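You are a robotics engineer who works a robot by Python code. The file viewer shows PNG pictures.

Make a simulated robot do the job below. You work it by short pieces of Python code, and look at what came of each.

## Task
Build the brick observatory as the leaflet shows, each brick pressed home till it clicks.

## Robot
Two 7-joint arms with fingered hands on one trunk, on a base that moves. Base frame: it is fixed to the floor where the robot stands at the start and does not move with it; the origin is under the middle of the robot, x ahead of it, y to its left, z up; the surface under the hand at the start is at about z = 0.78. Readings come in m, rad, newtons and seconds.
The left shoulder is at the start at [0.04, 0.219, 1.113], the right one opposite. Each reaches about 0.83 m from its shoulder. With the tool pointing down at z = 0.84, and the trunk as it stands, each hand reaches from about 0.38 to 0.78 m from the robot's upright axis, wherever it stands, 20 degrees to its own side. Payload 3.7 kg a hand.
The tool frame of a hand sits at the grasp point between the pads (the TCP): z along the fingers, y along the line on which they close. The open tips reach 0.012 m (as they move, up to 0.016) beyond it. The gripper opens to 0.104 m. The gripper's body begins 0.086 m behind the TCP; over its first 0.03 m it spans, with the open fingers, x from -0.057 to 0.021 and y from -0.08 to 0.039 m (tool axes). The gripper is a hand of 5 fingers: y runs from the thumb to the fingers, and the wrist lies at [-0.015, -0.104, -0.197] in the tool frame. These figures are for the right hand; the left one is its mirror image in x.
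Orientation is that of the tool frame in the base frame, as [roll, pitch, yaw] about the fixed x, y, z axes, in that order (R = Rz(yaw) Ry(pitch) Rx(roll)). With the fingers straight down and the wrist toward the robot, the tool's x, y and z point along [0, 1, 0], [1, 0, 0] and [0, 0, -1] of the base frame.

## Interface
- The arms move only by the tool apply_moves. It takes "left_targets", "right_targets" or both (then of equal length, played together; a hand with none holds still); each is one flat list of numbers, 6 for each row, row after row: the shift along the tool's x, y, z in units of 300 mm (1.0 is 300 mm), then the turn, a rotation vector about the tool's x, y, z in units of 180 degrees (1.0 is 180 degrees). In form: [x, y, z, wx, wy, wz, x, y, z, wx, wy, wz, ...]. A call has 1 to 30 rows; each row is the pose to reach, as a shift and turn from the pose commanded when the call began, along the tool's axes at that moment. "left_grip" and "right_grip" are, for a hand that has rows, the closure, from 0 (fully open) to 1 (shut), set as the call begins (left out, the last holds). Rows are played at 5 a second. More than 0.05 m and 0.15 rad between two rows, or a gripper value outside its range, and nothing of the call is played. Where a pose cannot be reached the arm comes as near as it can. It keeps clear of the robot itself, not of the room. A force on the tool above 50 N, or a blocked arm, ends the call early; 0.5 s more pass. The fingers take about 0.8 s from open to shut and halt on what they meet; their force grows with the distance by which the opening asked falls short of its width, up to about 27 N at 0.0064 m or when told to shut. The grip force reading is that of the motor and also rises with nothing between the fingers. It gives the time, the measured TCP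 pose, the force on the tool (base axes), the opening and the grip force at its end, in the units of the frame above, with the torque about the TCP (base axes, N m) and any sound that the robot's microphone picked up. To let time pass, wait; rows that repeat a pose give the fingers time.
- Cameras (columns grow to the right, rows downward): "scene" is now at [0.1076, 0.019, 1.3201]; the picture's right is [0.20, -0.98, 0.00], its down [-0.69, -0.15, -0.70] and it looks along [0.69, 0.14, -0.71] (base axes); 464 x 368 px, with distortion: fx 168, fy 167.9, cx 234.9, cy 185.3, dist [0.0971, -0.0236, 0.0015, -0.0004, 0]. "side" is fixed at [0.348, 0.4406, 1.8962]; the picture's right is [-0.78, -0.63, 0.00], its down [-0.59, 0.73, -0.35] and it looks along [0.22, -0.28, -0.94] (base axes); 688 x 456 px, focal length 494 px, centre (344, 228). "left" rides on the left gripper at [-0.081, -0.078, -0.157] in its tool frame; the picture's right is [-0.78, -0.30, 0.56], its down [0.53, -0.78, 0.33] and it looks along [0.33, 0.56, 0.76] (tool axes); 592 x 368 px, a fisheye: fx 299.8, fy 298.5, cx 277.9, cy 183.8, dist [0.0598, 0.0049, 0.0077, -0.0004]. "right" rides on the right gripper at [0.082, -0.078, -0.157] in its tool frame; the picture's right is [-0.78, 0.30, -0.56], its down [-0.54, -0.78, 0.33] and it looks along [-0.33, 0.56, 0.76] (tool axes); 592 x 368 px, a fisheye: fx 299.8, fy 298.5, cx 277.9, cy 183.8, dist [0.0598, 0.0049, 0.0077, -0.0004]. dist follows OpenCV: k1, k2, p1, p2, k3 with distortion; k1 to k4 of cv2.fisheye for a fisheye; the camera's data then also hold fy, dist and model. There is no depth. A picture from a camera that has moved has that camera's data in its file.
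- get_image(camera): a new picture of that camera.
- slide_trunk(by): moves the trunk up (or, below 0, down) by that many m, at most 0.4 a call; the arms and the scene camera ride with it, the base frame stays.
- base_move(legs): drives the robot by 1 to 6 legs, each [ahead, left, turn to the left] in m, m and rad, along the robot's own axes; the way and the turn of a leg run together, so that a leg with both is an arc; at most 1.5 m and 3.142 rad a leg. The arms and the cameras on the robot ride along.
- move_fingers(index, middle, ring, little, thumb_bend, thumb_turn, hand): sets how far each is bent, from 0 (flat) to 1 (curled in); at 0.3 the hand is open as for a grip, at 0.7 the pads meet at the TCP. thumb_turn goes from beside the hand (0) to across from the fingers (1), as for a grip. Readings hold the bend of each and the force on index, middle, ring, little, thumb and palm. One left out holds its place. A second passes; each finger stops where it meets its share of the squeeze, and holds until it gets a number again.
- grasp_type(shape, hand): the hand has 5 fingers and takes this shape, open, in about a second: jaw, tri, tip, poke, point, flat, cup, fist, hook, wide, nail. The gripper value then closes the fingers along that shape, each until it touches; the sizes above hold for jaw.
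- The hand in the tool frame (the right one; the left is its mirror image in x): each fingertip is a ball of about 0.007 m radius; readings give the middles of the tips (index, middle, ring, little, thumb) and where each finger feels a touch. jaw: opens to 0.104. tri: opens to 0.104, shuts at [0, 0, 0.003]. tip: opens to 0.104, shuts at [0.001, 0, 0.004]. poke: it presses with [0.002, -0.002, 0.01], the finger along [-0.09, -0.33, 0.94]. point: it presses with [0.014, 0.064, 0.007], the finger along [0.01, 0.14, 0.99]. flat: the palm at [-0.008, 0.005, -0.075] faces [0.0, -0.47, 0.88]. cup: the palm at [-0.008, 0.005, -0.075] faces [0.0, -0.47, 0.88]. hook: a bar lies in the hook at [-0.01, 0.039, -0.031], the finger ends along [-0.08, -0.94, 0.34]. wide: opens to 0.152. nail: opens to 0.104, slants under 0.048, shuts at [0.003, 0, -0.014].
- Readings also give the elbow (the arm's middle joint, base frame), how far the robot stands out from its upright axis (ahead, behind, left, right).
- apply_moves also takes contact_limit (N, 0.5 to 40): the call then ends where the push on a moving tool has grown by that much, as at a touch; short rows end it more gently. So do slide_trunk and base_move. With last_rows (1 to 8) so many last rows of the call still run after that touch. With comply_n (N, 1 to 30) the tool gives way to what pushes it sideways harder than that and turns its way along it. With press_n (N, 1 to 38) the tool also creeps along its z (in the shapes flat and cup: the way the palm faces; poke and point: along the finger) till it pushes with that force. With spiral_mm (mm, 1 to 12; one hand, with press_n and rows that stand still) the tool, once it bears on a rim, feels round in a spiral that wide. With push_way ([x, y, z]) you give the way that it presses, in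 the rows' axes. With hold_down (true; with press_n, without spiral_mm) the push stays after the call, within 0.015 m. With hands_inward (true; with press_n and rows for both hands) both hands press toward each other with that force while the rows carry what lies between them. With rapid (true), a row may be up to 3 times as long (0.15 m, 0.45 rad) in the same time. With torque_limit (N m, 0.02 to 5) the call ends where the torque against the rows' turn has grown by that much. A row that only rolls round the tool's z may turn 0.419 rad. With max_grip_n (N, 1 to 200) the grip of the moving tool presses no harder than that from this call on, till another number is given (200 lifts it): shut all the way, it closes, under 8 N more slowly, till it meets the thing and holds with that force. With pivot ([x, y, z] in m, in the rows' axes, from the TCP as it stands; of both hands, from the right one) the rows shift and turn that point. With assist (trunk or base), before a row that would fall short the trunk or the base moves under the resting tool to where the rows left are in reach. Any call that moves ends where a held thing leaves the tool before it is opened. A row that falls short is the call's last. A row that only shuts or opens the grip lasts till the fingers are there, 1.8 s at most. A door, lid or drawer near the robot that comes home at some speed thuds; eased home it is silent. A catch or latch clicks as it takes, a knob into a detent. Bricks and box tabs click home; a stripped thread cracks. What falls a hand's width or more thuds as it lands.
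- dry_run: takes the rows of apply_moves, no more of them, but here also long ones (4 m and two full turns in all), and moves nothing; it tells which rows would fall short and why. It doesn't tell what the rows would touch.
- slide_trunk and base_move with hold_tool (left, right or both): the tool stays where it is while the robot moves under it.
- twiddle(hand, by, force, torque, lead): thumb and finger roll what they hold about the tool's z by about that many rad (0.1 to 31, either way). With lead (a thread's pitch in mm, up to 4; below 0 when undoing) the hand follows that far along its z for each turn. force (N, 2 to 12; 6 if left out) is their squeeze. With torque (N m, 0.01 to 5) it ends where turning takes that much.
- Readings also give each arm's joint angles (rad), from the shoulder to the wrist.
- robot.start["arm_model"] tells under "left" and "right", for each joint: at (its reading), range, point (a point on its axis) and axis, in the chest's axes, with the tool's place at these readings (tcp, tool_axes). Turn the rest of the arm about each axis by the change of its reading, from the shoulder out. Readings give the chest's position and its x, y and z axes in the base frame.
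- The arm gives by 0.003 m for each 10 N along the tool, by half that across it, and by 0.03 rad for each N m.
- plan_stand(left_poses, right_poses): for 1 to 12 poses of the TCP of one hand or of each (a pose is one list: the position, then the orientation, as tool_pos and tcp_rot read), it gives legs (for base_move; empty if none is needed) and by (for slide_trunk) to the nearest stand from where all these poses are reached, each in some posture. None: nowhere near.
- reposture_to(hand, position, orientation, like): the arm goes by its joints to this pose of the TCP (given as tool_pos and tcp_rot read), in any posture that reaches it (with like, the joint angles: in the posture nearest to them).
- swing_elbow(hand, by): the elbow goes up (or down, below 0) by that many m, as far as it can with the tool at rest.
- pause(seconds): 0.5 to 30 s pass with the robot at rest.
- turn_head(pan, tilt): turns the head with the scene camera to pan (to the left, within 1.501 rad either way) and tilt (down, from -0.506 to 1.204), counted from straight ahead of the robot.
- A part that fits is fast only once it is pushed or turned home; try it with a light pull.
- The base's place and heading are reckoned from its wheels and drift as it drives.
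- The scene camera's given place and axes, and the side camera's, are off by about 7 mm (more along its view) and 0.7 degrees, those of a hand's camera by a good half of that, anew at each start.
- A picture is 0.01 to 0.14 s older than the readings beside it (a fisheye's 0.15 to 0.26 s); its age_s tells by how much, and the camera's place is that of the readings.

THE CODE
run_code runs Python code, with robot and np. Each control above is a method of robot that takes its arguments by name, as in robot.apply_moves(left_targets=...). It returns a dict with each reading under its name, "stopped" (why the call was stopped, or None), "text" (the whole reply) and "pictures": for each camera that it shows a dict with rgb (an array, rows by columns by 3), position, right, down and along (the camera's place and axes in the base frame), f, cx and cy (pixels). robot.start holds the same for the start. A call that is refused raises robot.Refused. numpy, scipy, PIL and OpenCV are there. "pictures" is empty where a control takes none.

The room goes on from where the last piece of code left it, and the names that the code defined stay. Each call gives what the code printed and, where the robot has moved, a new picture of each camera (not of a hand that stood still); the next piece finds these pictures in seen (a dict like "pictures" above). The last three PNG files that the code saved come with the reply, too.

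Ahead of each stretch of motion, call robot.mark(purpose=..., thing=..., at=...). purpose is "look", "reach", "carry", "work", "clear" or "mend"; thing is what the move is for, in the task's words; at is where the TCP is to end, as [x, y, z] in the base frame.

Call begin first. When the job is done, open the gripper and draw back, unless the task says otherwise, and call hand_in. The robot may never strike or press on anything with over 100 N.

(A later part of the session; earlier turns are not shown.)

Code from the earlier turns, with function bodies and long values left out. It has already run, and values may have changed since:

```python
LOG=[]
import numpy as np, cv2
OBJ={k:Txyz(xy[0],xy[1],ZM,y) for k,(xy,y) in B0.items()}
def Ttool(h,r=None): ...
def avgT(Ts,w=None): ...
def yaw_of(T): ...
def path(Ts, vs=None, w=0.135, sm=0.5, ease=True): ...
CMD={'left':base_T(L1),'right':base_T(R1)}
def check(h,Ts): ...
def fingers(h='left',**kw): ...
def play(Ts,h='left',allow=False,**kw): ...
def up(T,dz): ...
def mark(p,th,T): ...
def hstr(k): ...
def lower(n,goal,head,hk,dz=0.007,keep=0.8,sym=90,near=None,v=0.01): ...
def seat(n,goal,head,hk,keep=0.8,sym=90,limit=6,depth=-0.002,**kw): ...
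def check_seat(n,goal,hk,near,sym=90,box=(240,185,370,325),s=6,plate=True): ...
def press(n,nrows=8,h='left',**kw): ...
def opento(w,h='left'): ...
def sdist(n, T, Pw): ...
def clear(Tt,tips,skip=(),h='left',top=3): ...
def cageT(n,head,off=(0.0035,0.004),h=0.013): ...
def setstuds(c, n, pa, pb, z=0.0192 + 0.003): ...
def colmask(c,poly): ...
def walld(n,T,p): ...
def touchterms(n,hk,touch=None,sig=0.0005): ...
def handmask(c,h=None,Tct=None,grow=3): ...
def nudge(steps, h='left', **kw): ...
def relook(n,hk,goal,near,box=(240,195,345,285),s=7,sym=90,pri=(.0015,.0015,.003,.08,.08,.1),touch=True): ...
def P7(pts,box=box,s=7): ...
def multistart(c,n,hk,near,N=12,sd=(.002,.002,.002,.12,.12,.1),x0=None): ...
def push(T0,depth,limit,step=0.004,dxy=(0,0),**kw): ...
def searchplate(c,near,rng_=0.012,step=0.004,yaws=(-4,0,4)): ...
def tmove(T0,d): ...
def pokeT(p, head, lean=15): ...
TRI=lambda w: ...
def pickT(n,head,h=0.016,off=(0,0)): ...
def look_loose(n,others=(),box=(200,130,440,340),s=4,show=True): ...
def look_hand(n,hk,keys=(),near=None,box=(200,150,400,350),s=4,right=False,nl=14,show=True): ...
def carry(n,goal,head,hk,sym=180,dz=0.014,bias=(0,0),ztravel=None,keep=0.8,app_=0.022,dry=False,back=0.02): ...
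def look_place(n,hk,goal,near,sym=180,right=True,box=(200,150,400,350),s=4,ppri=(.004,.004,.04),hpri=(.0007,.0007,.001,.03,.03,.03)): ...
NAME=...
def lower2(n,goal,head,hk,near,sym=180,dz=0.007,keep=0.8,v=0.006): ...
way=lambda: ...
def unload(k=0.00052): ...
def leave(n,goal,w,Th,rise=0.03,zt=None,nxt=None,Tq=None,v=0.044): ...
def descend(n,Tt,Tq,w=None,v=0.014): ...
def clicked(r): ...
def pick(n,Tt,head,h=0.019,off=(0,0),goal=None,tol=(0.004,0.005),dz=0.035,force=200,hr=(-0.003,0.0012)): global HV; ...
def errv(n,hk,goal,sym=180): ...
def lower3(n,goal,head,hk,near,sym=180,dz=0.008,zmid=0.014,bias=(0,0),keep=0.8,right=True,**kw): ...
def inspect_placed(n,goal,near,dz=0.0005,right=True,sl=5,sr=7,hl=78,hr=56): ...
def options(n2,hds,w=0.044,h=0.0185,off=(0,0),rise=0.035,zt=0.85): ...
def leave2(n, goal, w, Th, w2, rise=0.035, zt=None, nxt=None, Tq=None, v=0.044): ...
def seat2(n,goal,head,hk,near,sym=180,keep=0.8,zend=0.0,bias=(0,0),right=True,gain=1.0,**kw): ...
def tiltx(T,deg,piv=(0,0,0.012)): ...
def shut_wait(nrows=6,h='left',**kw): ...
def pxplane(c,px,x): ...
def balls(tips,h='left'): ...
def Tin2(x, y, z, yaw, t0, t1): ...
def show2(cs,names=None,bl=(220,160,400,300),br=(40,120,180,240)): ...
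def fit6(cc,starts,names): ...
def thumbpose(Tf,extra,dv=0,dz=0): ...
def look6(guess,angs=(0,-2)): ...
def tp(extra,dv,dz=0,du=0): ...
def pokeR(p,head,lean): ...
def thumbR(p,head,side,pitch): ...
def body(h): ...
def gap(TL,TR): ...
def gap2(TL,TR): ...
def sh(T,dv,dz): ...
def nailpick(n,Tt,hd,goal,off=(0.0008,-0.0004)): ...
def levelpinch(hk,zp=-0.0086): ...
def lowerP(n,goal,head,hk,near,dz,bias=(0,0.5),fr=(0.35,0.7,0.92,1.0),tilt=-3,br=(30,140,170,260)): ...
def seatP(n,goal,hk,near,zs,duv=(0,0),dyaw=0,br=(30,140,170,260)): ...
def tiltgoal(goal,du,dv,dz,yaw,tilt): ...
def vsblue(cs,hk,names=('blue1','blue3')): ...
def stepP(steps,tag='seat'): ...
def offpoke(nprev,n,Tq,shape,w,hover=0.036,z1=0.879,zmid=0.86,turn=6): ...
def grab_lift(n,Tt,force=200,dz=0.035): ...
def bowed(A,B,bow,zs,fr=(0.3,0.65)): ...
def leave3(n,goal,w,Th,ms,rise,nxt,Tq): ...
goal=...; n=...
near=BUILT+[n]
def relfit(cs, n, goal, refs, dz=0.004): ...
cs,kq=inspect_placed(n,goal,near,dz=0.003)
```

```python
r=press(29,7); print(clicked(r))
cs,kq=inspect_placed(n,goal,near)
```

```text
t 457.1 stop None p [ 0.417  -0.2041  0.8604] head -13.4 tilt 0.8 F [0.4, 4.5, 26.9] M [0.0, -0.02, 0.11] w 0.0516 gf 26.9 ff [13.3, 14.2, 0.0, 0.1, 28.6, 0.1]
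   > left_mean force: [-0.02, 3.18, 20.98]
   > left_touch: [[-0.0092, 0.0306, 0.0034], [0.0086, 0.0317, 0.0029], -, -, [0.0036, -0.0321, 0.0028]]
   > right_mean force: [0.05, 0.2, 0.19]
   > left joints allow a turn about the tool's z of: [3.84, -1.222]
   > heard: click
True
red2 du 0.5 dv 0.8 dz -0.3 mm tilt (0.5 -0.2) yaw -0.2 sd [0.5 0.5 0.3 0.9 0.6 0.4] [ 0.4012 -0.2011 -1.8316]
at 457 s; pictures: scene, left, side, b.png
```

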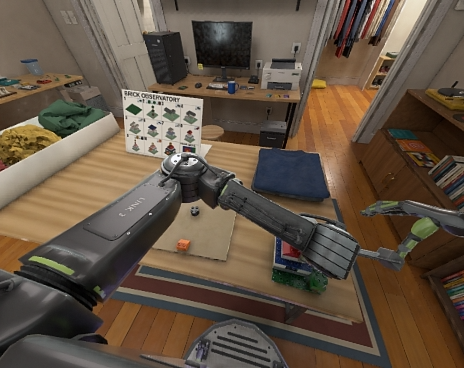

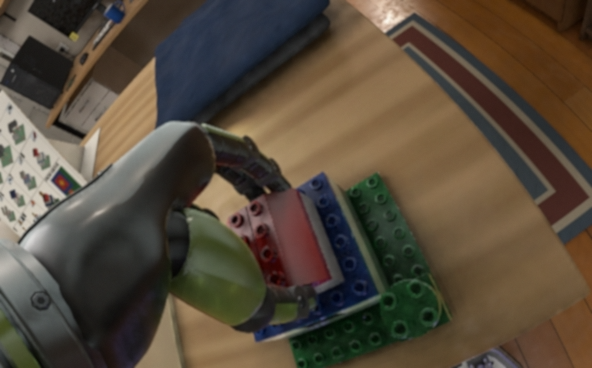

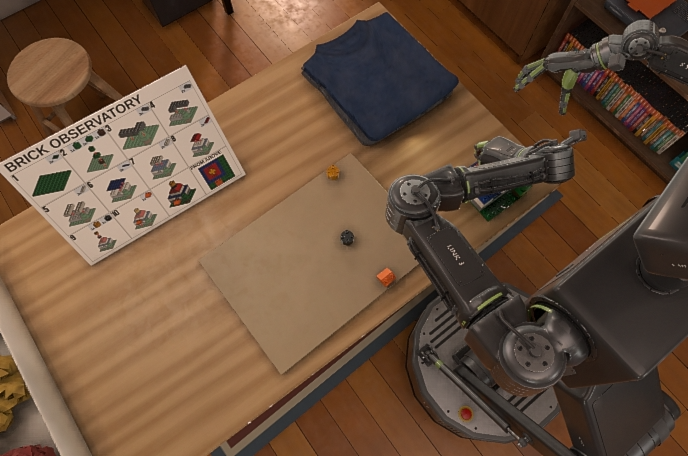

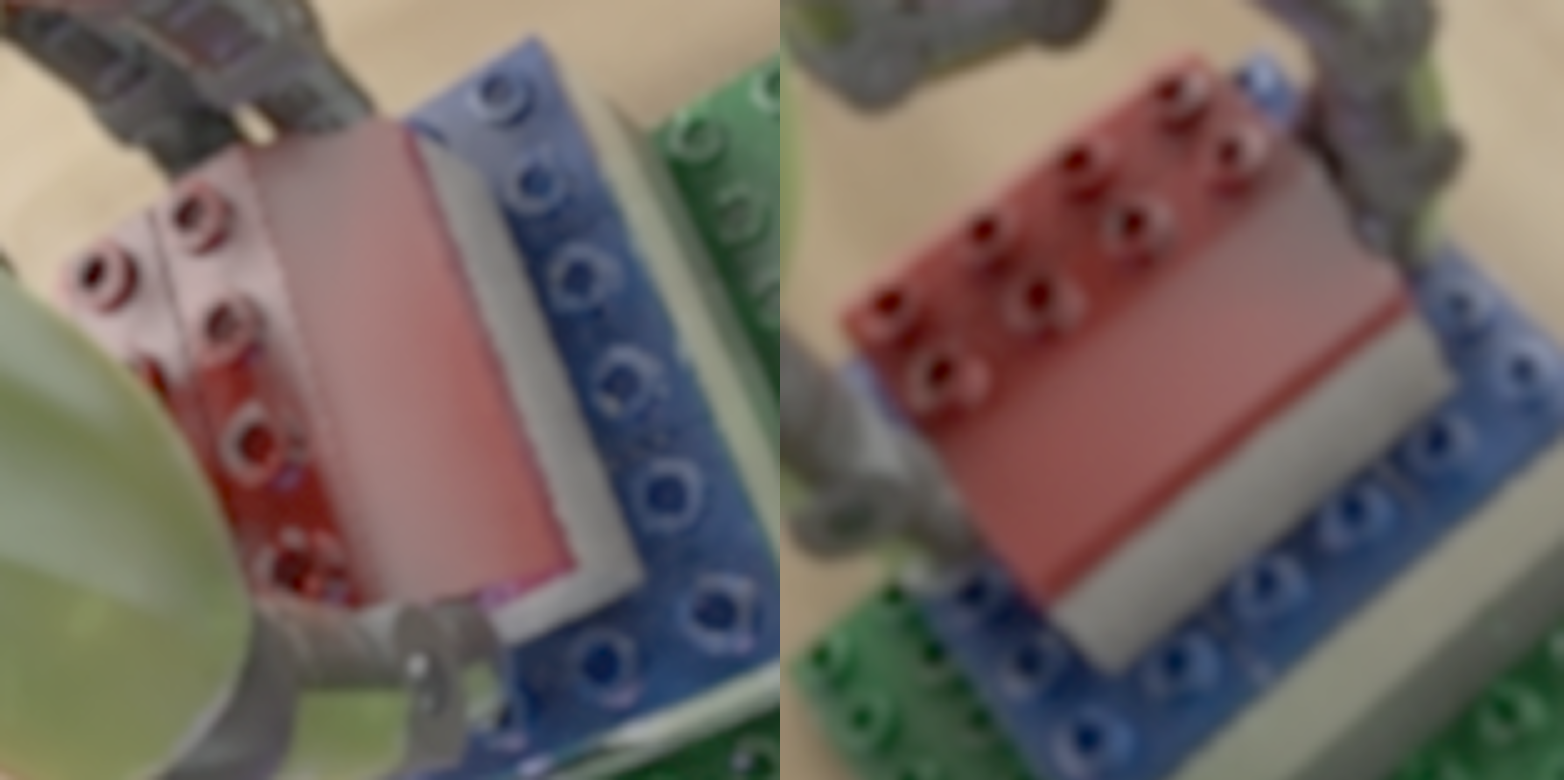

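```python
for i,(tag,d) in enumerate(LOG):
    if d['time']<200 and tag in ('shut','fingers','lift','shape','open','carry','press','seat','nudge') :
        ft=np.array(d['left_fingertips'])*1e3; tch=d.get('left_touch')
        print(i,tag,d['time'],d['left_shape'],'z%.4f'%d['left_tool_pos'][2],'w',d['left_grip_width'],d['left_bend'],d['left_finger forces'][:5],ft[[0,1,2,4]].round().astype(int).tolist(),[None if t is None else (np.array(t)*1e3).round().astype(int).tolist() for t in tch] if tch else None,'CLICK' if 'click' in d['text'] else '')
```

```text
55, 0.64, 0.95, 0.54, 1.0] [0.0, 0.0, 0.0, 0.0, 0.2] [[-6, 16, 4], [11, 26, 4], [28, 15, 0], [1, -33, 3]] None 
39 press 59.1 poke z0.8155 w 0.0 [0.72, 0.93, 0.95, 0.96, 1.0, 1.0] [15.3, 0.0, 0.0, 0.0, 0.0] [[-3, -3, 2], [9, -4, -47], [25, -7, -54], [-6, -4, -41]] [[-5, 0, 10], None, None, None, None] 
40 press 60.8 poke z0.8181 w 0.0 [0.68, 0.93, 0.95, 0.96, 1.0, 1.0] [6.5, 0.0, 0.0, 0.1, 0.0] [[0, 6, 4], [9, -4, -47], [25, -7, -54], [-6, -4, -41]] [[-4, 8, 12], None, None, None, None] CLICK
45 shut 69.4 tri z0.8087 w 0.0157 [0.62, 0.63, 0.95, 0.96, 0.62, 1.0] [0.1, 0.1, 0.0, 0.0, 0.0] [[-9, 16, 4], [9, 15, 5], [25, -7, -54], [0, -22, 4]] None 
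46 lift 71.1 tri z0.8400 w 0.0152 [0.63, 0.63, 1.0, 1.0, 0.63, 1.0] [5.3, 6.2, 0.0, 0.1, 11.7] [[-9, 15, 4], [9, 15, 5], [25, -6, -64], [0, -21, 4]] [[-9, 14, 4], [7, 14, 7], None, None, [0, -19, 4]] 
47 carry 75.0 tri z0.8428 w 0.015 [0.63, 0.63, 1.0, 1.0, 0.63, 1.0] [5.2, 6.5, 0.0, 0.1, 11.7] [[-9, 15, 4], [8, 15, 5], [25, -4, -66], [-1, -20, 5]] [[-9, 14, 4], [6, 13, 8], None, None, [-1, -18, 4]] 
49 seat 77.6 tri z0.8276 w 0.0158 [0.64, 0.63, 1.0, 1.0, 0.63, 1.0] [4.9, 7.6, 0.1, 0.0, 12.2] [[-8, 15, 5], [8, 15, 5], [25, -4, -66], [0, -20, 4]] [[-9, 12, 4], [6, 13, 9], None, None, [0, -18, 4]] 
50 press 79.5 tri z0.8050 w 0.0157 [0.63, 0.64, 1.0, 1.0, 0.63, 1.0] [5.8, 6.3, 0.0, 0.0, 12.6] [[-9, 16, 5], [9, 15, 4], [25, -4, -66], [0, -20, 4]] [[-9, 14, 0], [7, 12, 6], None, None, [0, -18, 5]] CLICK
51 open 81.7 tri z0.8054 w 0.0406 [0.55, 0.54, 0.97, 0.97, 0.54, 1.0] [0.0, 0.0, 0.1, 0.0, 0.1] [[-9, 28, 4], [9, 28, 4], [25, -7, -58], [0, -28, 3]] None 
53 fingers 84.6 fingers z0.8659 w 0.0386 [0.58, 0.56, 0.82, 0.96, 0.53, 1.0] [0.1, 0.0, 0.0, 0.1, 0.0] [[-6, 23, 4], [11, 25, 4], [26, -3, -31], [0, -30, 2]] None 
56 fingers 90.9 fingers z0.8059 w 0.0161 [0.66, 0.61, 0.69, 0.96, 0.63, 1.0] [0.1, 0.1, 0.0, 0.0, 0.0] [[-6, 14, 4], [11, 19, 4], [27, 8, 2], [-2, -19, 4]] None 
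57 lift 93.1 fingers z0.8377 w 0.014 [0.66, 0.63, 0.7, 0.96, 0.64, 1.0] [0.0, 0.1, 0.0, 0.1, 0.1] [[-6, 12, 5], [11, 16, 4], [27, 8, 2], [-1, -18, 3]] None 
58 fingers 94.3 fingers z0.8377 w 0.0385 [0.59, 0.56, 0.66, 0.96, 0.56, 1.0] [0.0, 0.0, 0.0, 0.0, 0.1] [[-6, 22, 4], [11, 26, 4], [27, 13, 0], [1, -32, 4]] None 
60 fingers 97.4 fingers z0.8031 w 0.0118 [0.65, 0.61, 0.69, 0.96, 0.69, 1.0] [0.0, 0.0, 0.0, 0.0, 0.0] [[-7, 13, 4], [12, 19, 5], [28, 9, 1], [-3, -13, 4]] None 
63 fingers 101.5 fingers z0.8444 w 0.0375 [0.53, 0.53, 0.7, 0.96, 0.58, 1.0] [0.0, 0.1, 0.0, 0.0, 0.0] [[-6, 29, 5], [11, 29, 4], [27, 7, 0], [0, -24, 3]] None 
66 fingers 105.3 fingers z0.8014 w 0.0174 [0.6, 0.58, 0.7, 0.96, 0.68, 1.0] [0.1, 1.2, 0.2, 0.0, 1.3] [[-7, 20, 4], [11, 23, 4], [27, 8, 0], [-2, -13, 4]] [None, [10, 20, 4], None, None, [-1, -9, 4]] 
67 lift 107.0 fingers z0.8357 w 0.0184 [0.61, 0.58, 0.67, 0.96, 0.7, 1.0] [0.1, 1.3, 2.6, 0.0, 2.9] [[-7, 19, 2], [10, 23, 6], [28, 10, 1], [2, -13, 4]] [None, [10, 21, 5], [24, 10, 9], None, [4, -10, 4]] 
68 carry 110.5 fingers z0.8582 w 0.0174 [0.59, 0.57, 0.69, 0.96, 0.68, 1.0] [2.0, 3.2, 3.3, 0.1, 6.2] [[-7, 21, 5], [10, 23, 3], [28, 8, 2], [1, -11, 2]] [[-3, 17, 5], [10, 21, 4], [24, 8, 7], None, [2, -9, 3]] 
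70 seat 113.3 fingers z0.8408 w 0.0171 [0.61, 0.58, 0.67, 0.96, 0.68, 1.0] [4.4, 5.3, 6.4, 0.0, 8.1] [[-6, 19, 4], [11, 22, 4], [28, 10, 1], [2, -12, 3]] [[-3, 15, 4], [10, 20, 6], [24, 9, 7], None, [3, -10, 3]] 
71 nudge 114.4 fingers z0.8404 w 0.0195 [0.59, 0.6, 0.71, 0.96, 0.67, 1.0] [0.6, 8.0, 7.3, 0.0, 9.3] [[-6, 21, 4], [11, 20, 3], [26, 5, -3], [-2, -13, 4]] [[-3, 16, 4], [9, 19, 8], [23, 3, 4], None, [-1, -10, 3]] 
72 nudge 115.7 fingers z0.8368 w 0.0174 [0.6, 0.57, 0.65, 0.96, 0.67, 1.0] [0.9, 1.7, 3.6, 0.0, 6.7] [[-7, 20, 4], [12, 24, 4], [29, 12, 1], [1, -11, 3]] [[-3, 16, 4], [10, 21, 3], [24, 11, 2], None, [2, -9, 3]] 
73 fingers 117.0 fingers z0.8346 w 0.0346 [0.54, 0.52, 0.6, 0.96, 0.61, 1.0] [0.0, 0.0, 0.0, 0.0, 0.1] [[-6, 28, 4], [11, 30, 4], [28, 20, 1], [3, -21, 3]] None 
86 press 136.2 poke z0.8517 w 0.0001 [0.71, 0.93, 0.95, 0.96, 1.0, 1.0] [23.6, 0.1, 0.0, 0.1, 0.0] [[-2, -1, 4], [9, -4, -47], [25, -7, -55], [-6, -3, -41]] [[-6, 3, 10], None, None, None, None] 
87 press 137.3 poke z0.8523 w 0.0001 [0.71, 0.93, 0.95, 0.96, 1.0, 1.0] [34.1, 0.0, 0.1, 0.0, 0.0] [[-3, -2, 1], [9, -4, -47], [25, -7, -55], [-6, -4, -41]] [[-6, 1, 9], None, None, None, None] 
89 fingers 140.4 fingers z0.8625 w 0.0141 [0.62, 0.83, 0.86, 0.96, 0.95, 1.0] [0.0, 0.1, 0.1, 0.0, 0.0] [[-5, 14, 5], [9, 1, -31], [26, -4, -42], [-5, -2, -18]] None 
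91 fingers 142.8 fingers z0.8710 w 0.038 [0.53, 0.53, 0.73, 0.96, 0.57, 1.0] [0.0, 0.0, 0.0, 0.0, 0.1] [[-6, 29, 4], [10, 30, 4], [27, 4, -5], [0, -24, 3]] None 
93 fingers 145.2 fingers z0.8410 w 0.0222 [0.58, 0.56, 0.7, 0.96, 0.68, 1.0] [8.0, 9.0, 0.3, 0.0, 17.0] [[-6, 21, 5], [12, 24, 5], [27, 8, 0], [1, -15, 5]] [[-3, 18, 6], [11, 21, 5], [21, 8, 0], None, [2, -10, 5]] 
96 fingers 147.8 fingers z0.8413 w 0.044 [0.52, 0.51, 0.57, 0.96, 0.52, 1.0] [0.1, 0.0, 0.0, 0.0, 0.1] [[-6, 31, 4], [13, 31, 4], [27, 25, 0], [0, -28, 3]] None 
100 shut 158.5 tri z0.8062 w 0.0184 [0.62, 0.62, 0.95, 0.96, 0.61, 1.0] [1.0, 0.8, 0.0, 0.0, 1.5] [[-10, 16, 5], [9, 17, 5], [26, -7, -55], [0, -21, 4]] [[-9, 13, 6], [9, 13, 5], None, None, [0, -19, 3]] 
101 lift 160.0 tri z0.8368 w 0.0183 [0.65, 0.64, 1.0, 1.0, 0.61, 1.0] [6.4, 5.4, 0.1, 0.1, 11.8] [[-8, 14, 4], [8, 14, 4], [25, -6, -65], [0, -21, 4]] [[-8, 12, 4], [9, 13, 5], None, None, [0, -19, 3]] 
102 carry 162.6 tri z0.8129 w 0.018 [0.65, 0.64, 1.0, 1.0, 0.62, 1.0] [6.2, 6.8, 0.0, 0.0, 13.0] [[-8, 14, 4], [8, 14, 4], [25, -4, -66], [0, -22, 3]] [[-8, 13, 4], [9, 12, 5], None, None, [1, -20, 3]] 
104 seat 165.4 tri z0.8060 w 0.0186 [0.65, 0.64, 1.0, 1.0, 0.62, 1.0] [6.8, 6.5, 0.0, 0.1, 13.0] [[-8, 14, 4], [8, 14, 4], [25, -4, -66], [0, -22, 3]] [[-8, 11, 3], [9, 14, 6], None, None, [0, -20, 3]] 
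105 nudge 166.3 tri z0.8048 w 0.0186 [0.65, 0.64, 1.0, 1.0, 0.59, 1.0] [6.7, 7.0, 0.0, 0.0, 13.4] [[-8, 14, 4], [8, 14, 4], [25, -4, -66], [0, -22, 3]] [[-8, 12, 3], [9, 13, 6], None, None, [0, -18, 2]] 
107 shut 168.9 tri z0.8082 w 0.0241 [0.61, 0.61, 0.98, 0.99, 0.59, 1.0] [12.5, 11.8, 0.1, 0.1, 24.7] [[-8, 19, 4], [10, 19, 4], [25, -7, -60], [0, -21, 3]] [[-8, 15, 4], [10, 15, 4], None, None, [0, -16, 2]] 
108 press 170.3 tri z0.8021 w 0.0242 [0.62, 0.62, 1.0, 1.0, 0.58, 1.0] [13.0, 13.2, 0.0, 0.0, 33.3] [[-8, 18, 4], [10, 18, 2], [24, -3, -66], [0, -23, 3]] [[-8, 15, 2], [10, 14, 2], None, None, [0, -18, 3]] CLICK
112 shut 178.3 tri z0.8072 w 0.0228 [0.61, 0.61, 0.98, 0.99, 0.59, 1.0] [13.4, 11.5, 0.1, 0.0, 25.2] [[-7, 19, 4], [10, 18, 4], [25, -8, -60], [0, -21, 3]] [[-9, 15, 4], [11, 15, 5], None, None, [1, -17, 3]] 
113 lift 179.5 tri z0.8438 w 0.023 [0.61, 0.61, 1.0, 1.0, 0.59, 1.0] [13.4, 12.2, 0.1, 0.0, 25.7] [[-7, 19, 4], [10, 18, 4], [25, -5, -64], [0, -21, 3]] [[-8, 15, 4], [9, 15, 4], None, None, [0, -17, 3]] 
114 carry 183.0 tri z0.8247 w 0.0221 [0.61, 0.61, 1.0, 1.0, 0.59, 1.0] [13.1, 13.3, 0.0, 0.1, 26.5] [[-9, 18, 4], [10, 18, 4], [26, -4, -65], [1, -20, 3]] [[-8, 14, 4], [11, 15, 4], None, None, [1, -17, 3]] 
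116 seat 185.2 tri z0.8085 w 0.0216 [0.61, 0.61, 1.0, 1.0, 0.59, 1.0] [13.7, 12.9, 0.1, 0.0, 26.8] [[-9, 18, 4], [10, 19, 4], [26, -4, -65], [1, -21, 3]] [[-9, 14, 4], [9, 15, 4], None, None, [0, -18, 3]] 
117 press 186.6 tri z0.8021 w 0.0221 [0.62, 0.61, 1.0, 1.0, 0.59, 1.0] [15.4, 15.3, 0.0, 0.0, 30.7] [[-9, 18, 4], [9, 19, 3], [26, -4, -65], [1, -22, 3]] [[-8, 14, 3], [9, 15, 3], None, None, [0, -16, 3]] CLICK
121 shut 195.6 tri z0.8087 w 0.0232 [0.61, 0.61, 0.98, 0.99, 0.58, 1.0] [12.7, 12.2, 0.1, 0.0, 25.1] [[-9, 19, 4], [8, 20, 4], [25, -8, -60], [0, -21, 3]] [[-10, 14, 4], [9, 16, 4], None, None, [0, -17, 3]] 
122 lift 196.9 tri z0.8443 w 0.0225 [0.61, 0.61, 1.0, 1.0, 0.58, 1.0] [13.4, 12.4, 0.0, 0.1, 25.8] [[-9, 19, 4], [8, 20, 4], [25, -6, -65], [0, -21, 3]] [[-9, 15, 4], [9, 15, 4], None, None, [0, -17, 3]]
at 457 s; pictures: none, as the robot has not moved
```

```python
for i,(tag,d) in enumerate(LOG[:39]):
    ft=np.array(d['left_fingertips'])*1e3; tch=d.get('left_touch')
    print(i,tag,d['time'],d['left_shape'],'z%.4f'%d['left_tool_pos'][2],d['left_bend'][:5],d['left_finger forces'][:5],ft[[0,1,2,4]].round().astype(int).tolist(),[None if t is None else (np.array(t)*1e3).round().astype(int).tolist() for t in tch] if tch else None,'CLICK' if 'click' in d['text'] else '')
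for m in ('black','yellow','orange'): print(m,OBJ[m][:2,3],round(yaw_of(OBJ[m]),1))
```

```text
0 drive 1.8 jaw z1.0132 [0.3, 0.3, 0.3, 0.3, 0.3] [0.0, 0.0, 0.1, 0.0, 0.0] [[-6, 58, 3], [11, 59, 5], [28, 60, 0], [0, -59, 2]] None 
1  2.7 tri z1.0130 [0.31, 0.3, 0.92, 0.92, 0.3] [0.0, 0.0, 0.0, 0.1, 0.0] [[-8, 57, 3], [9, 59, 4], [25, -8, -51], [0, -59, 2]] None 
2 hover brown 5.9 tri z0.8627 [0.52, 0.53, 0.95, 0.96, 0.52] [0.1, 0.0, 0.0, 0.0, 0.1] [[-8, 30, 4], [10, 30, 4], [26, -6, -54], [0, -31, 4]] None 
3 down brown 7.3 tri z0.8078 [0.52, 0.53, 0.95, 0.96, 0.52] [0.1, 0.0, 0.0, 0.0, 0.0] [[-8, 30, 4], [10, 30, 4], [26, -6, -54], [0, -31, 4]] None 
4 grip brown 8.0 tri z0.8084 [0.57, 0.58, 0.95, 0.96, 0.57] [0.1, 0.0, 0.0, 0.0, 0.0] [[-10, 23, 4], [8, 22, 4], [26, -6, -54], [0, -24, 4]] None 
5  8.6 tri z0.8102 [0.61, 0.65, 0.95, 0.96, 0.63] [0.1, 0.0, 0.1, 0.1, 0.0] [[-11, 18, 5], [9, 13, 5], [26, -7, -56], [0, -20, 4]] None 
6  9.2 tri z0.8078 [0.66, 0.71, 0.95, 0.96, 0.64] [0.0, 0.0, 0.0, 0.0, 0.0] [[-9, 13, 4], [9, 6, 3], [26, -7, -56], [0, -14, 2]] None 
7 up 11.4 tri z0.8523 [0.58, 0.59, 0.95, 0.96, 0.59] [0.0, 0.1, 0.0, 0.1, 0.0] [[-9, 22, 5], [9, 22, 4], [25, -7, -55], [0, -23, 3]] None 
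8  12.3 tip z0.8523 [0.31, 0.91, 0.95, 0.96, 0.34] [0.0, 0.1, 0.1, 0.1, 0.0] [[0, 58, 3], [9, -4, -44], [25, -7, -55], [0, -58, 2]] None 
9 down 14.6 tip z0.8049 [0.53, 0.93, 0.95, 0.96, 0.53] [0.0, 0.1, 0.0, 0.1, 0.0] [[0, 28, 4], [9, -4, -47], [25, -7, -55], [0, -30, 3]] None 
10 shut 15.9 tip z0.8047 [0.66, 0.93, 0.95, 0.96, 0.66] [0.0, 0.1, 0.0, 0.0, 0.1] [[0, 12, 4], [9, -4, -47], [25, -7, -55], [0, -14, 3]] None 
11 around 19.0 tip z0.8068 [0.53, 0.93, 0.95, 0.96, 0.54] [0.0, 0.0, 0.0, 0.0, 0.1] [[0, 28, 4], [9, -4, -48], [25, -7, -55], [-1, -29, 4]] None 
12 centre 19.5 tip z0.8067 [0.53, 0.93, 0.95, 0.96, 0.54] [0.0, 0.0, 0.0, 0.0, 0.0] [[0, 28, 4], [9, -4, -48], [25, -7, -55], [-1, -29, 4]] None 
13  20.4 tip z0.8067 [0.58, 0.94, 0.95, 0.96, 0.58] [0.1, 0.0, 0.0, 0.0, 0.1] [[-1, 22, 3], [8, -4, -48], [25, -6, -56], [0, -23, 3]] None 
14  21.0 tip z0.8072 [0.59, 0.95, 0.97, 0.98, 0.59] [0.0, 0.0, 0.0, 0.1, 0.0] [[-1, 20, 4], [9, -3, -50], [24, -6, -58], [0, -22, 4]] None 
15 lift 22.4 tip z0.8176 [0.57, 0.93, 0.95, 0.96, 0.59] [0.1, 0.0, 0.0, 0.0, 0.0] [[0, 22, 4], [9, -3, -47], [25, -6, -57], [0, -23, 3]] None 
16 deep 24.8 tip z0.8025 [0.54, 0.93, 0.95, 0.96, 0.57] [0.0, 0.0, 0.0, 0.0, 0.0] [[0, 26, 4], [9, -3, -47], [25, -8, -54], [0, -28, 4]] None 
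17 close 26.2 tip z0.8022 [0.59, 0.95, 0.97, 0.98, 0.59] [0.0, 0.0, 0.1, 0.0, 0.0] [[0, 21, 3], [7, -5, -51], [25, -7, -58], [0, -22, 3]] None 
18  27.6 tip z0.8008 [0.58, 0.93, 0.95, 0.96, 0.59] [0.0, 0.0, 0.0, 0.0, 0.0] [[0, 22, 4], [9, -4, -48], [25, -7, -55], [0, -23, 3]] None 
19 up 28.3 tip z0.8013 [0.58, 0.93, 0.95, 0.96, 0.59] [0.0, 0.0, 0.0, 0.0, 0.1] [[0, 22, 4], [9, -4, -48], [25, -7, -55], [0, -23, 3]] None 
20 fingers 29.5 fingers z0.8018 [0.56, 0.9, 0.94, 0.96, 0.53] [0.0, 0.1, 0.1, 0.0, 0.1] [[-2, 25, 5], [8, -5, -43], [24, -8, -53], [0, -31, 3]] None 
21 up 31.2 fingers z0.8347 [0.56, 0.8, 0.85, 0.95, 0.54] [0.0, 0.0, 0.0, 0.1, 0.1] [[-6, 24, 4], [10, 4, -26], [26, -5, -38], [1, -30, 2]] None 
22 fingers 32.5 fingers z0.8348 [0.56, 0.74, 0.81, 0.95, 0.54] [0.1, 0.0, 0.0, 0.0, 0.0] [[-6, 24, 4], [11, 12, -17], [27, -2, -29], [1, -30, 2]] None 
23  34.0 fingers z0.8308 [0.56, 0.58, 0.73, 0.95, 0.54] [0.0, 0.1, 0.0, 0.0, 0.1] [[-6, 24, 4], [11, 25, 2], [26, 4, -10], [1, -30, 2]] None 
24  36.3 fingers z0.8034 [0.56, 0.55, 0.65, 0.95, 0.54] [0.0, 0.1, 0.0, 0.1, 0.0] [[-6, 24, 4], [12, 26, 4], [27, 14, 0], [1, -30, 2]] None 
25 fingers 37.2 fingers z0.8042 [0.63, 0.59, 0.69, 0.95, 0.61] [0.1, 0.0, 0.0, 0.0, 0.0] [[-7, 16, 4], [11, 21, 5], [29, 9, 0], [0, -21, 3]] None 
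26 lift 38.8 fingers z0.8186 [0.63, 0.59, 0.69, 0.95, 0.61] [0.1, 0.0, 0.1, 0.0, 0.0] [[-6, 15, 3], [11, 21, 5], [29, 9, 0], [0, -20, 4]] None 
27 fingers 39.8 fingers z0.8182 [0.59, 0.57, 0.67, 0.95, 0.55] [0.0, 0.1, 0.0, 0.0, 0.0] [[-6, 19, 4], [11, 25, 4], [28, 12, 0], [0, -30, 3]] None 
28  41.3 fingers z0.8018 [0.59, 0.57, 0.67, 0.95, 0.55] [0.0, 0.1, 0.2, 0.0, 0.0] [[-6, 19, 4], [11, 25, 4], [28, 12, 0], [0, -30, 3]] None 
29 fingers 42.6 fingers z0.8020 [0.63, 0.6, 0.7, 0.95, 0.64] [0.0, 0.0, 0.1, 0.0, 0.0] [[-7, 15, 5], [10, 18, 5], [27, 9, 0], [-1, -18, 4]] None 
30  43.4 fingers z0.8025 [0.67, 0.61, 0.69, 0.95, 0.64] [0.1, 0.1, 0.0, 0.1, 0.0] [[-6, 10, 4], [11, 18, 5], [27, 9, 0], [-1, -18, 4]] None 
31 lift 44.9 fingers z0.8147 [0.68, 0.64, 0.7, 0.95, 0.7] [0.2, 1.5, 2.0, 0.0, 3.7] [[-6, 9, 4], [10, 16, 3], [27, 9, 0], [1, -19, 4]] [None, [10, 12, 3], [23, 7, 8], None, [2, -16, 4]] 
32 carry 48.9 fingers z0.8322 [0.68, 0.64, 0.7, 0.95, 0.7] [0.1, 1.6, 2.2, 0.0, 3.7] [[-6, 9, 4], [10, 16, 3], [27, 9, 0], [1, -19, 4]] [None, [10, 13, 3], [24, 7, 8], None, [2, -16, 4]] 
33 lower 50.1 fingers z0.8047 [0.68, 0.64, 0.7, 0.95, 0.7] [0.1, 1.6, 3.0, 0.0, 4.1] [[-6, 9, 4], [10, 16, 3], [27, 9, 0], [1, -19, 4]] [None, [10, 14, 3], [23, 8, 7], None, [2, -16, 4]] 
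34 seat 51.6 fingers z0.8010 [0.68, 0.64, 0.7, 0.95, 0.7] [0.1, 1.8, 1.9, 0.0, 4.2] [[-6, 9, 4], [10, 15, 2], [28, 7, 0], [1, -19, 4]] [None, [11, 12, 3], [25, 6, 0], None, [4, -16, 5]] 
35 fingers 52.9 fingers z0.7980 [0.63, 0.55, 0.64, 0.95, 0.54] [0.0, 0.0, 0.0, 0.0, 0.2] [[-6, 16, 4], [11, 26, 4], [28, 15, 0], [1, -33, 3]] None 
36 rise 54.7 fingers z0.8401 [0.6, 0.55, 0.64, 0.95, 0.55] [0.0, 0.1, 0.1, 0.0, 0.1] [[-6, 20, 4], [11, 26, 4], [28, 15, 0], [0, -29, 3]] None 
37  56.3 poke z0.8401 [0.69, 0.92, 0.93, 0.92, 1.0] [0.0, 0.0, 0.0, 0.0, 0.0] [[-2, 4, 5], [9, -4, -45], [26, -8, -52], [-13, 1, -37]] None 
38 to press 57.4 poke z0.8258 [0.71, 0.93, 0.95, 0.96, 1.0] [0.0, 0.1, 0.0, 0.0, 0.1] [[-2, 1, 3], [9, -4, -47], [25, -7, -54], [-6, -4, -41]] None 
black [0.5934 0.1275] -2.1
yellow [0.7281 0.0151] -5.4
orange [0.4642 0.1443] 77.7
at 457 s; pictures: none, as the robot has not moved
```

```python
n2='black'; hd=yaw_of(OBJ[n2]); OFFR=(0.0035,0.005); Tq=pickT(n2,hd,h=0.016,off=OFFR); Th=up(Tq,0.034)
T0=Ttool('left'); CMD['left']=T0; T1=up(T0,0.033); mid=avgT([T1,Th],[0.7,0.3]); mid[2,3]=0.89
P=path([T0,T1,mid,Th,Tq],[0.016,0.044,0.044,0.02],sm=0.35); t=check('left',P); print(len(P),t)
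if t.startswith('every'):
    unload(); leave2(n,goal,0.076,Th,0.05,rise=0.033,zt=0.89,nxt=n2,Tq=Tq)
    n=n2; goal=(3,5,0.0832,0)
    r=fingers(index=0.535,middle=0.53,ring=0.70,thumb_bend=0.565)
    c,Tt=look_loose(n)
```

```text
15 every row is in reach
t 458.0 stop None p [ 0.417  -0.2033  0.8633] head -13.7 tilt 0.6 F [-1.2, 0.5, 2.9] M [-0.03, -0.13, 0.0] w 0.051 gf 26.8 ff [13.2, 12.5, 0.0, 0.0, 27.0, 0.0]
   > left_touch: [[-0.0098, 0.0312, 0.0036], [0.0081, 0.0329, 0.0043], -, -, [0.0006, -0.0323, 0.0028]]
   > left joints allow a turn about the tool's z of: [3.84, -1.222]
13 every row is in reach
t 459.5 stop None p [ 0.4207 -0.1958  0.894 ] head -13.6 tilt 0.8 F [1.3, 0.0, 0.0] M [0.0, 0.04, 0.04] w 0.0785 gf 0.0 ff [0.0, 0.0, 0.1, 0.0, 0.1, 0.1]
   > left joints allow a turn about the tool's z of: [4.014, -1.396]
t 462.7 stop None p [0.5875 0.1217 0.8377] head -2.2 tilt 0.4 F [0.6, 0.2, 0.5] M [0.02, 0.04, 0.03] w 0.0496 gf 0.0 ff [0.0, 0.0, 0.0, 0.1, 0.0, 0.0]
   > left joints allow a turn about the tool's z of: [4.014, -1.745]
t 463.9 stop None p [0.5875 0.1215 0.838 ] head -2.2 tilt 0.4 F [0.5, -0.1, 0.1] M [0.02, -0.02, 0.0] w 0.0411 gf 0.1 ff [0.0, 0.1, 0.0, 0.0, 0.0, 0.1]
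   > left_mean force: [0.1, 0.07, -0.3]
   > right_mean force: [0.23, 0.08, -0.04]
[[-6.3, 28.7, 3.8], [11.2, 28.4, 4.4], [25.6, -6.8, -34.2], [36.2, -6.9, -62.2], [-1.0, -26.8, 3.8]] [0.53, 0.53, 0.84, 0.96, 0.54, 1.0]
black in tool [0.0056 0.0051 0.0487] pos [0.5932 0.1276] yaw -1.5 chi {'black': 0.4, 'yellow': 0.4}
at 464 s; pictures: scene, left, side, a.png
```

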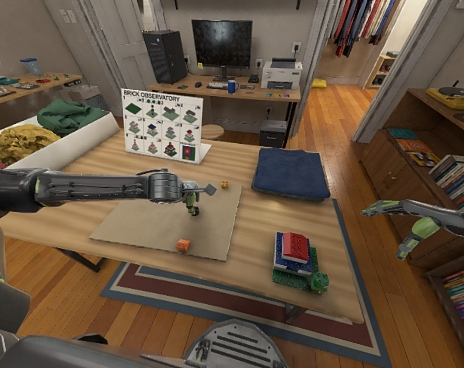

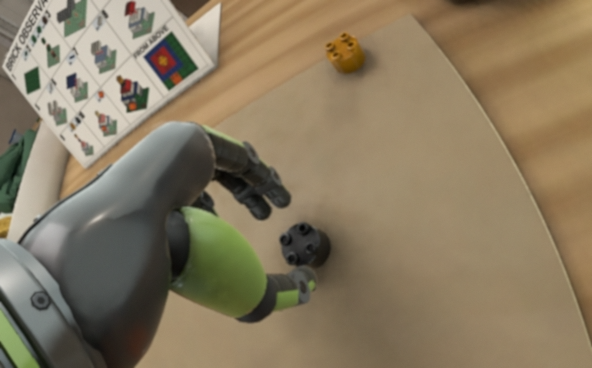

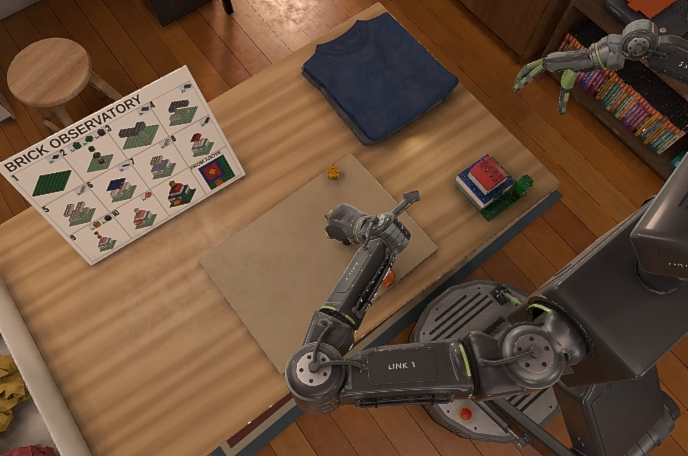

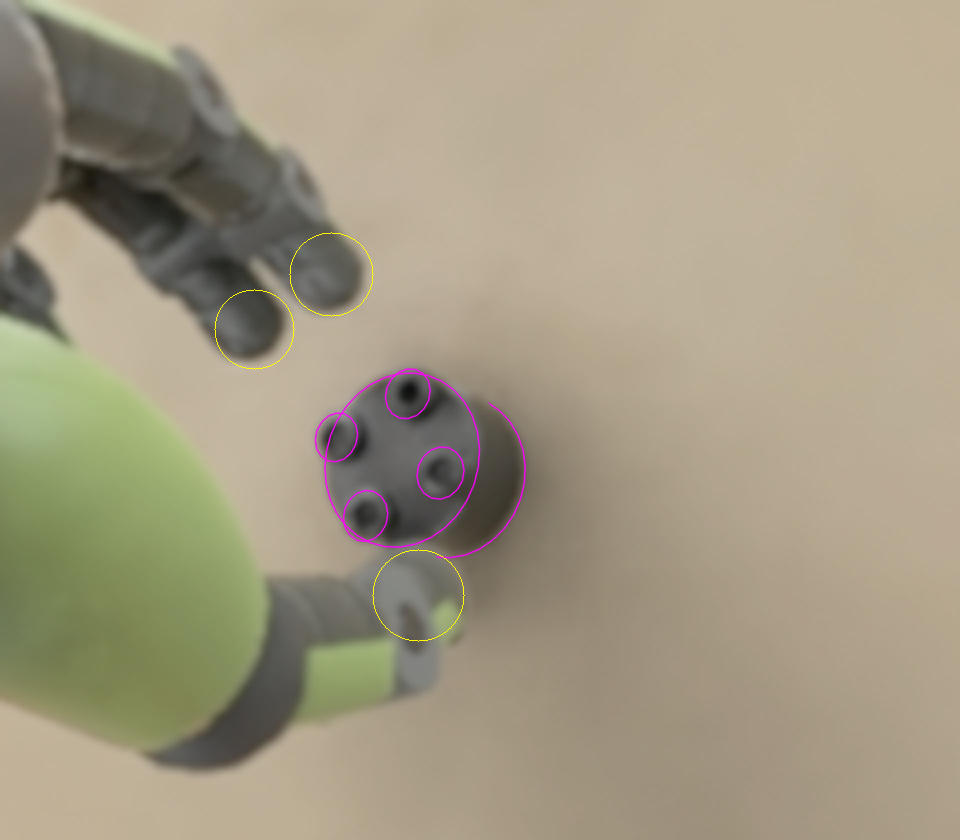

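```python
hd=yaw_of(OBJ[n]); Tq=pickT(n,hd,h=0.0155,off=(0.002,0.003)); mark('reach',NAME[n],Tq); CMD['left']=Tt
Ts=[avgT([Tt,Tq],[0.1,0.9]),Tq]; Ts[0][2,3]=Tq[2,3]+0.6*(Tt[2,3]-Tq[2,3])
r=play(path([Tt]+Ts,[0.010,0.010]),tag='down',allow=True); print((np.array(r['left_fingertips'])*1e3).round(1).tolist(),r['left_bend'])
c,Tt=look_loose(n,box=(220,150,380,310),s=6)
```

```text
t 465.6 stop None p [0.5899 0.1251 0.8057] head -1.6 tilt 0.2 F [0.4, -0.6, -0.4] M [-0.01, -0.03, -0.01] w 0.0411 gf 0.2 ff [0.0, 0.0, 0.1, 0.0, 0.0, 0.0]
   > left joints allow a turn about the tool's z of: [0.873, -1.745]
[[-6.3, 28.7, 3.8], [11.2, 28.4, 4.4], [26.3, -0.7, -9.2], [36.2, -6.9, -62.2], [-1.0, -26.8, 3.8]] [0.53, 0.53, 0.74, 0.96, 0.54, 1.0]
black in tool [0.0023 0.0023 0.0163] pos [0.5931 0.1278] yaw -1.9 chi {'black': 0.3, 'yellow': 0.7}
at 466 s; pictures: scene, left, side, a.png
```

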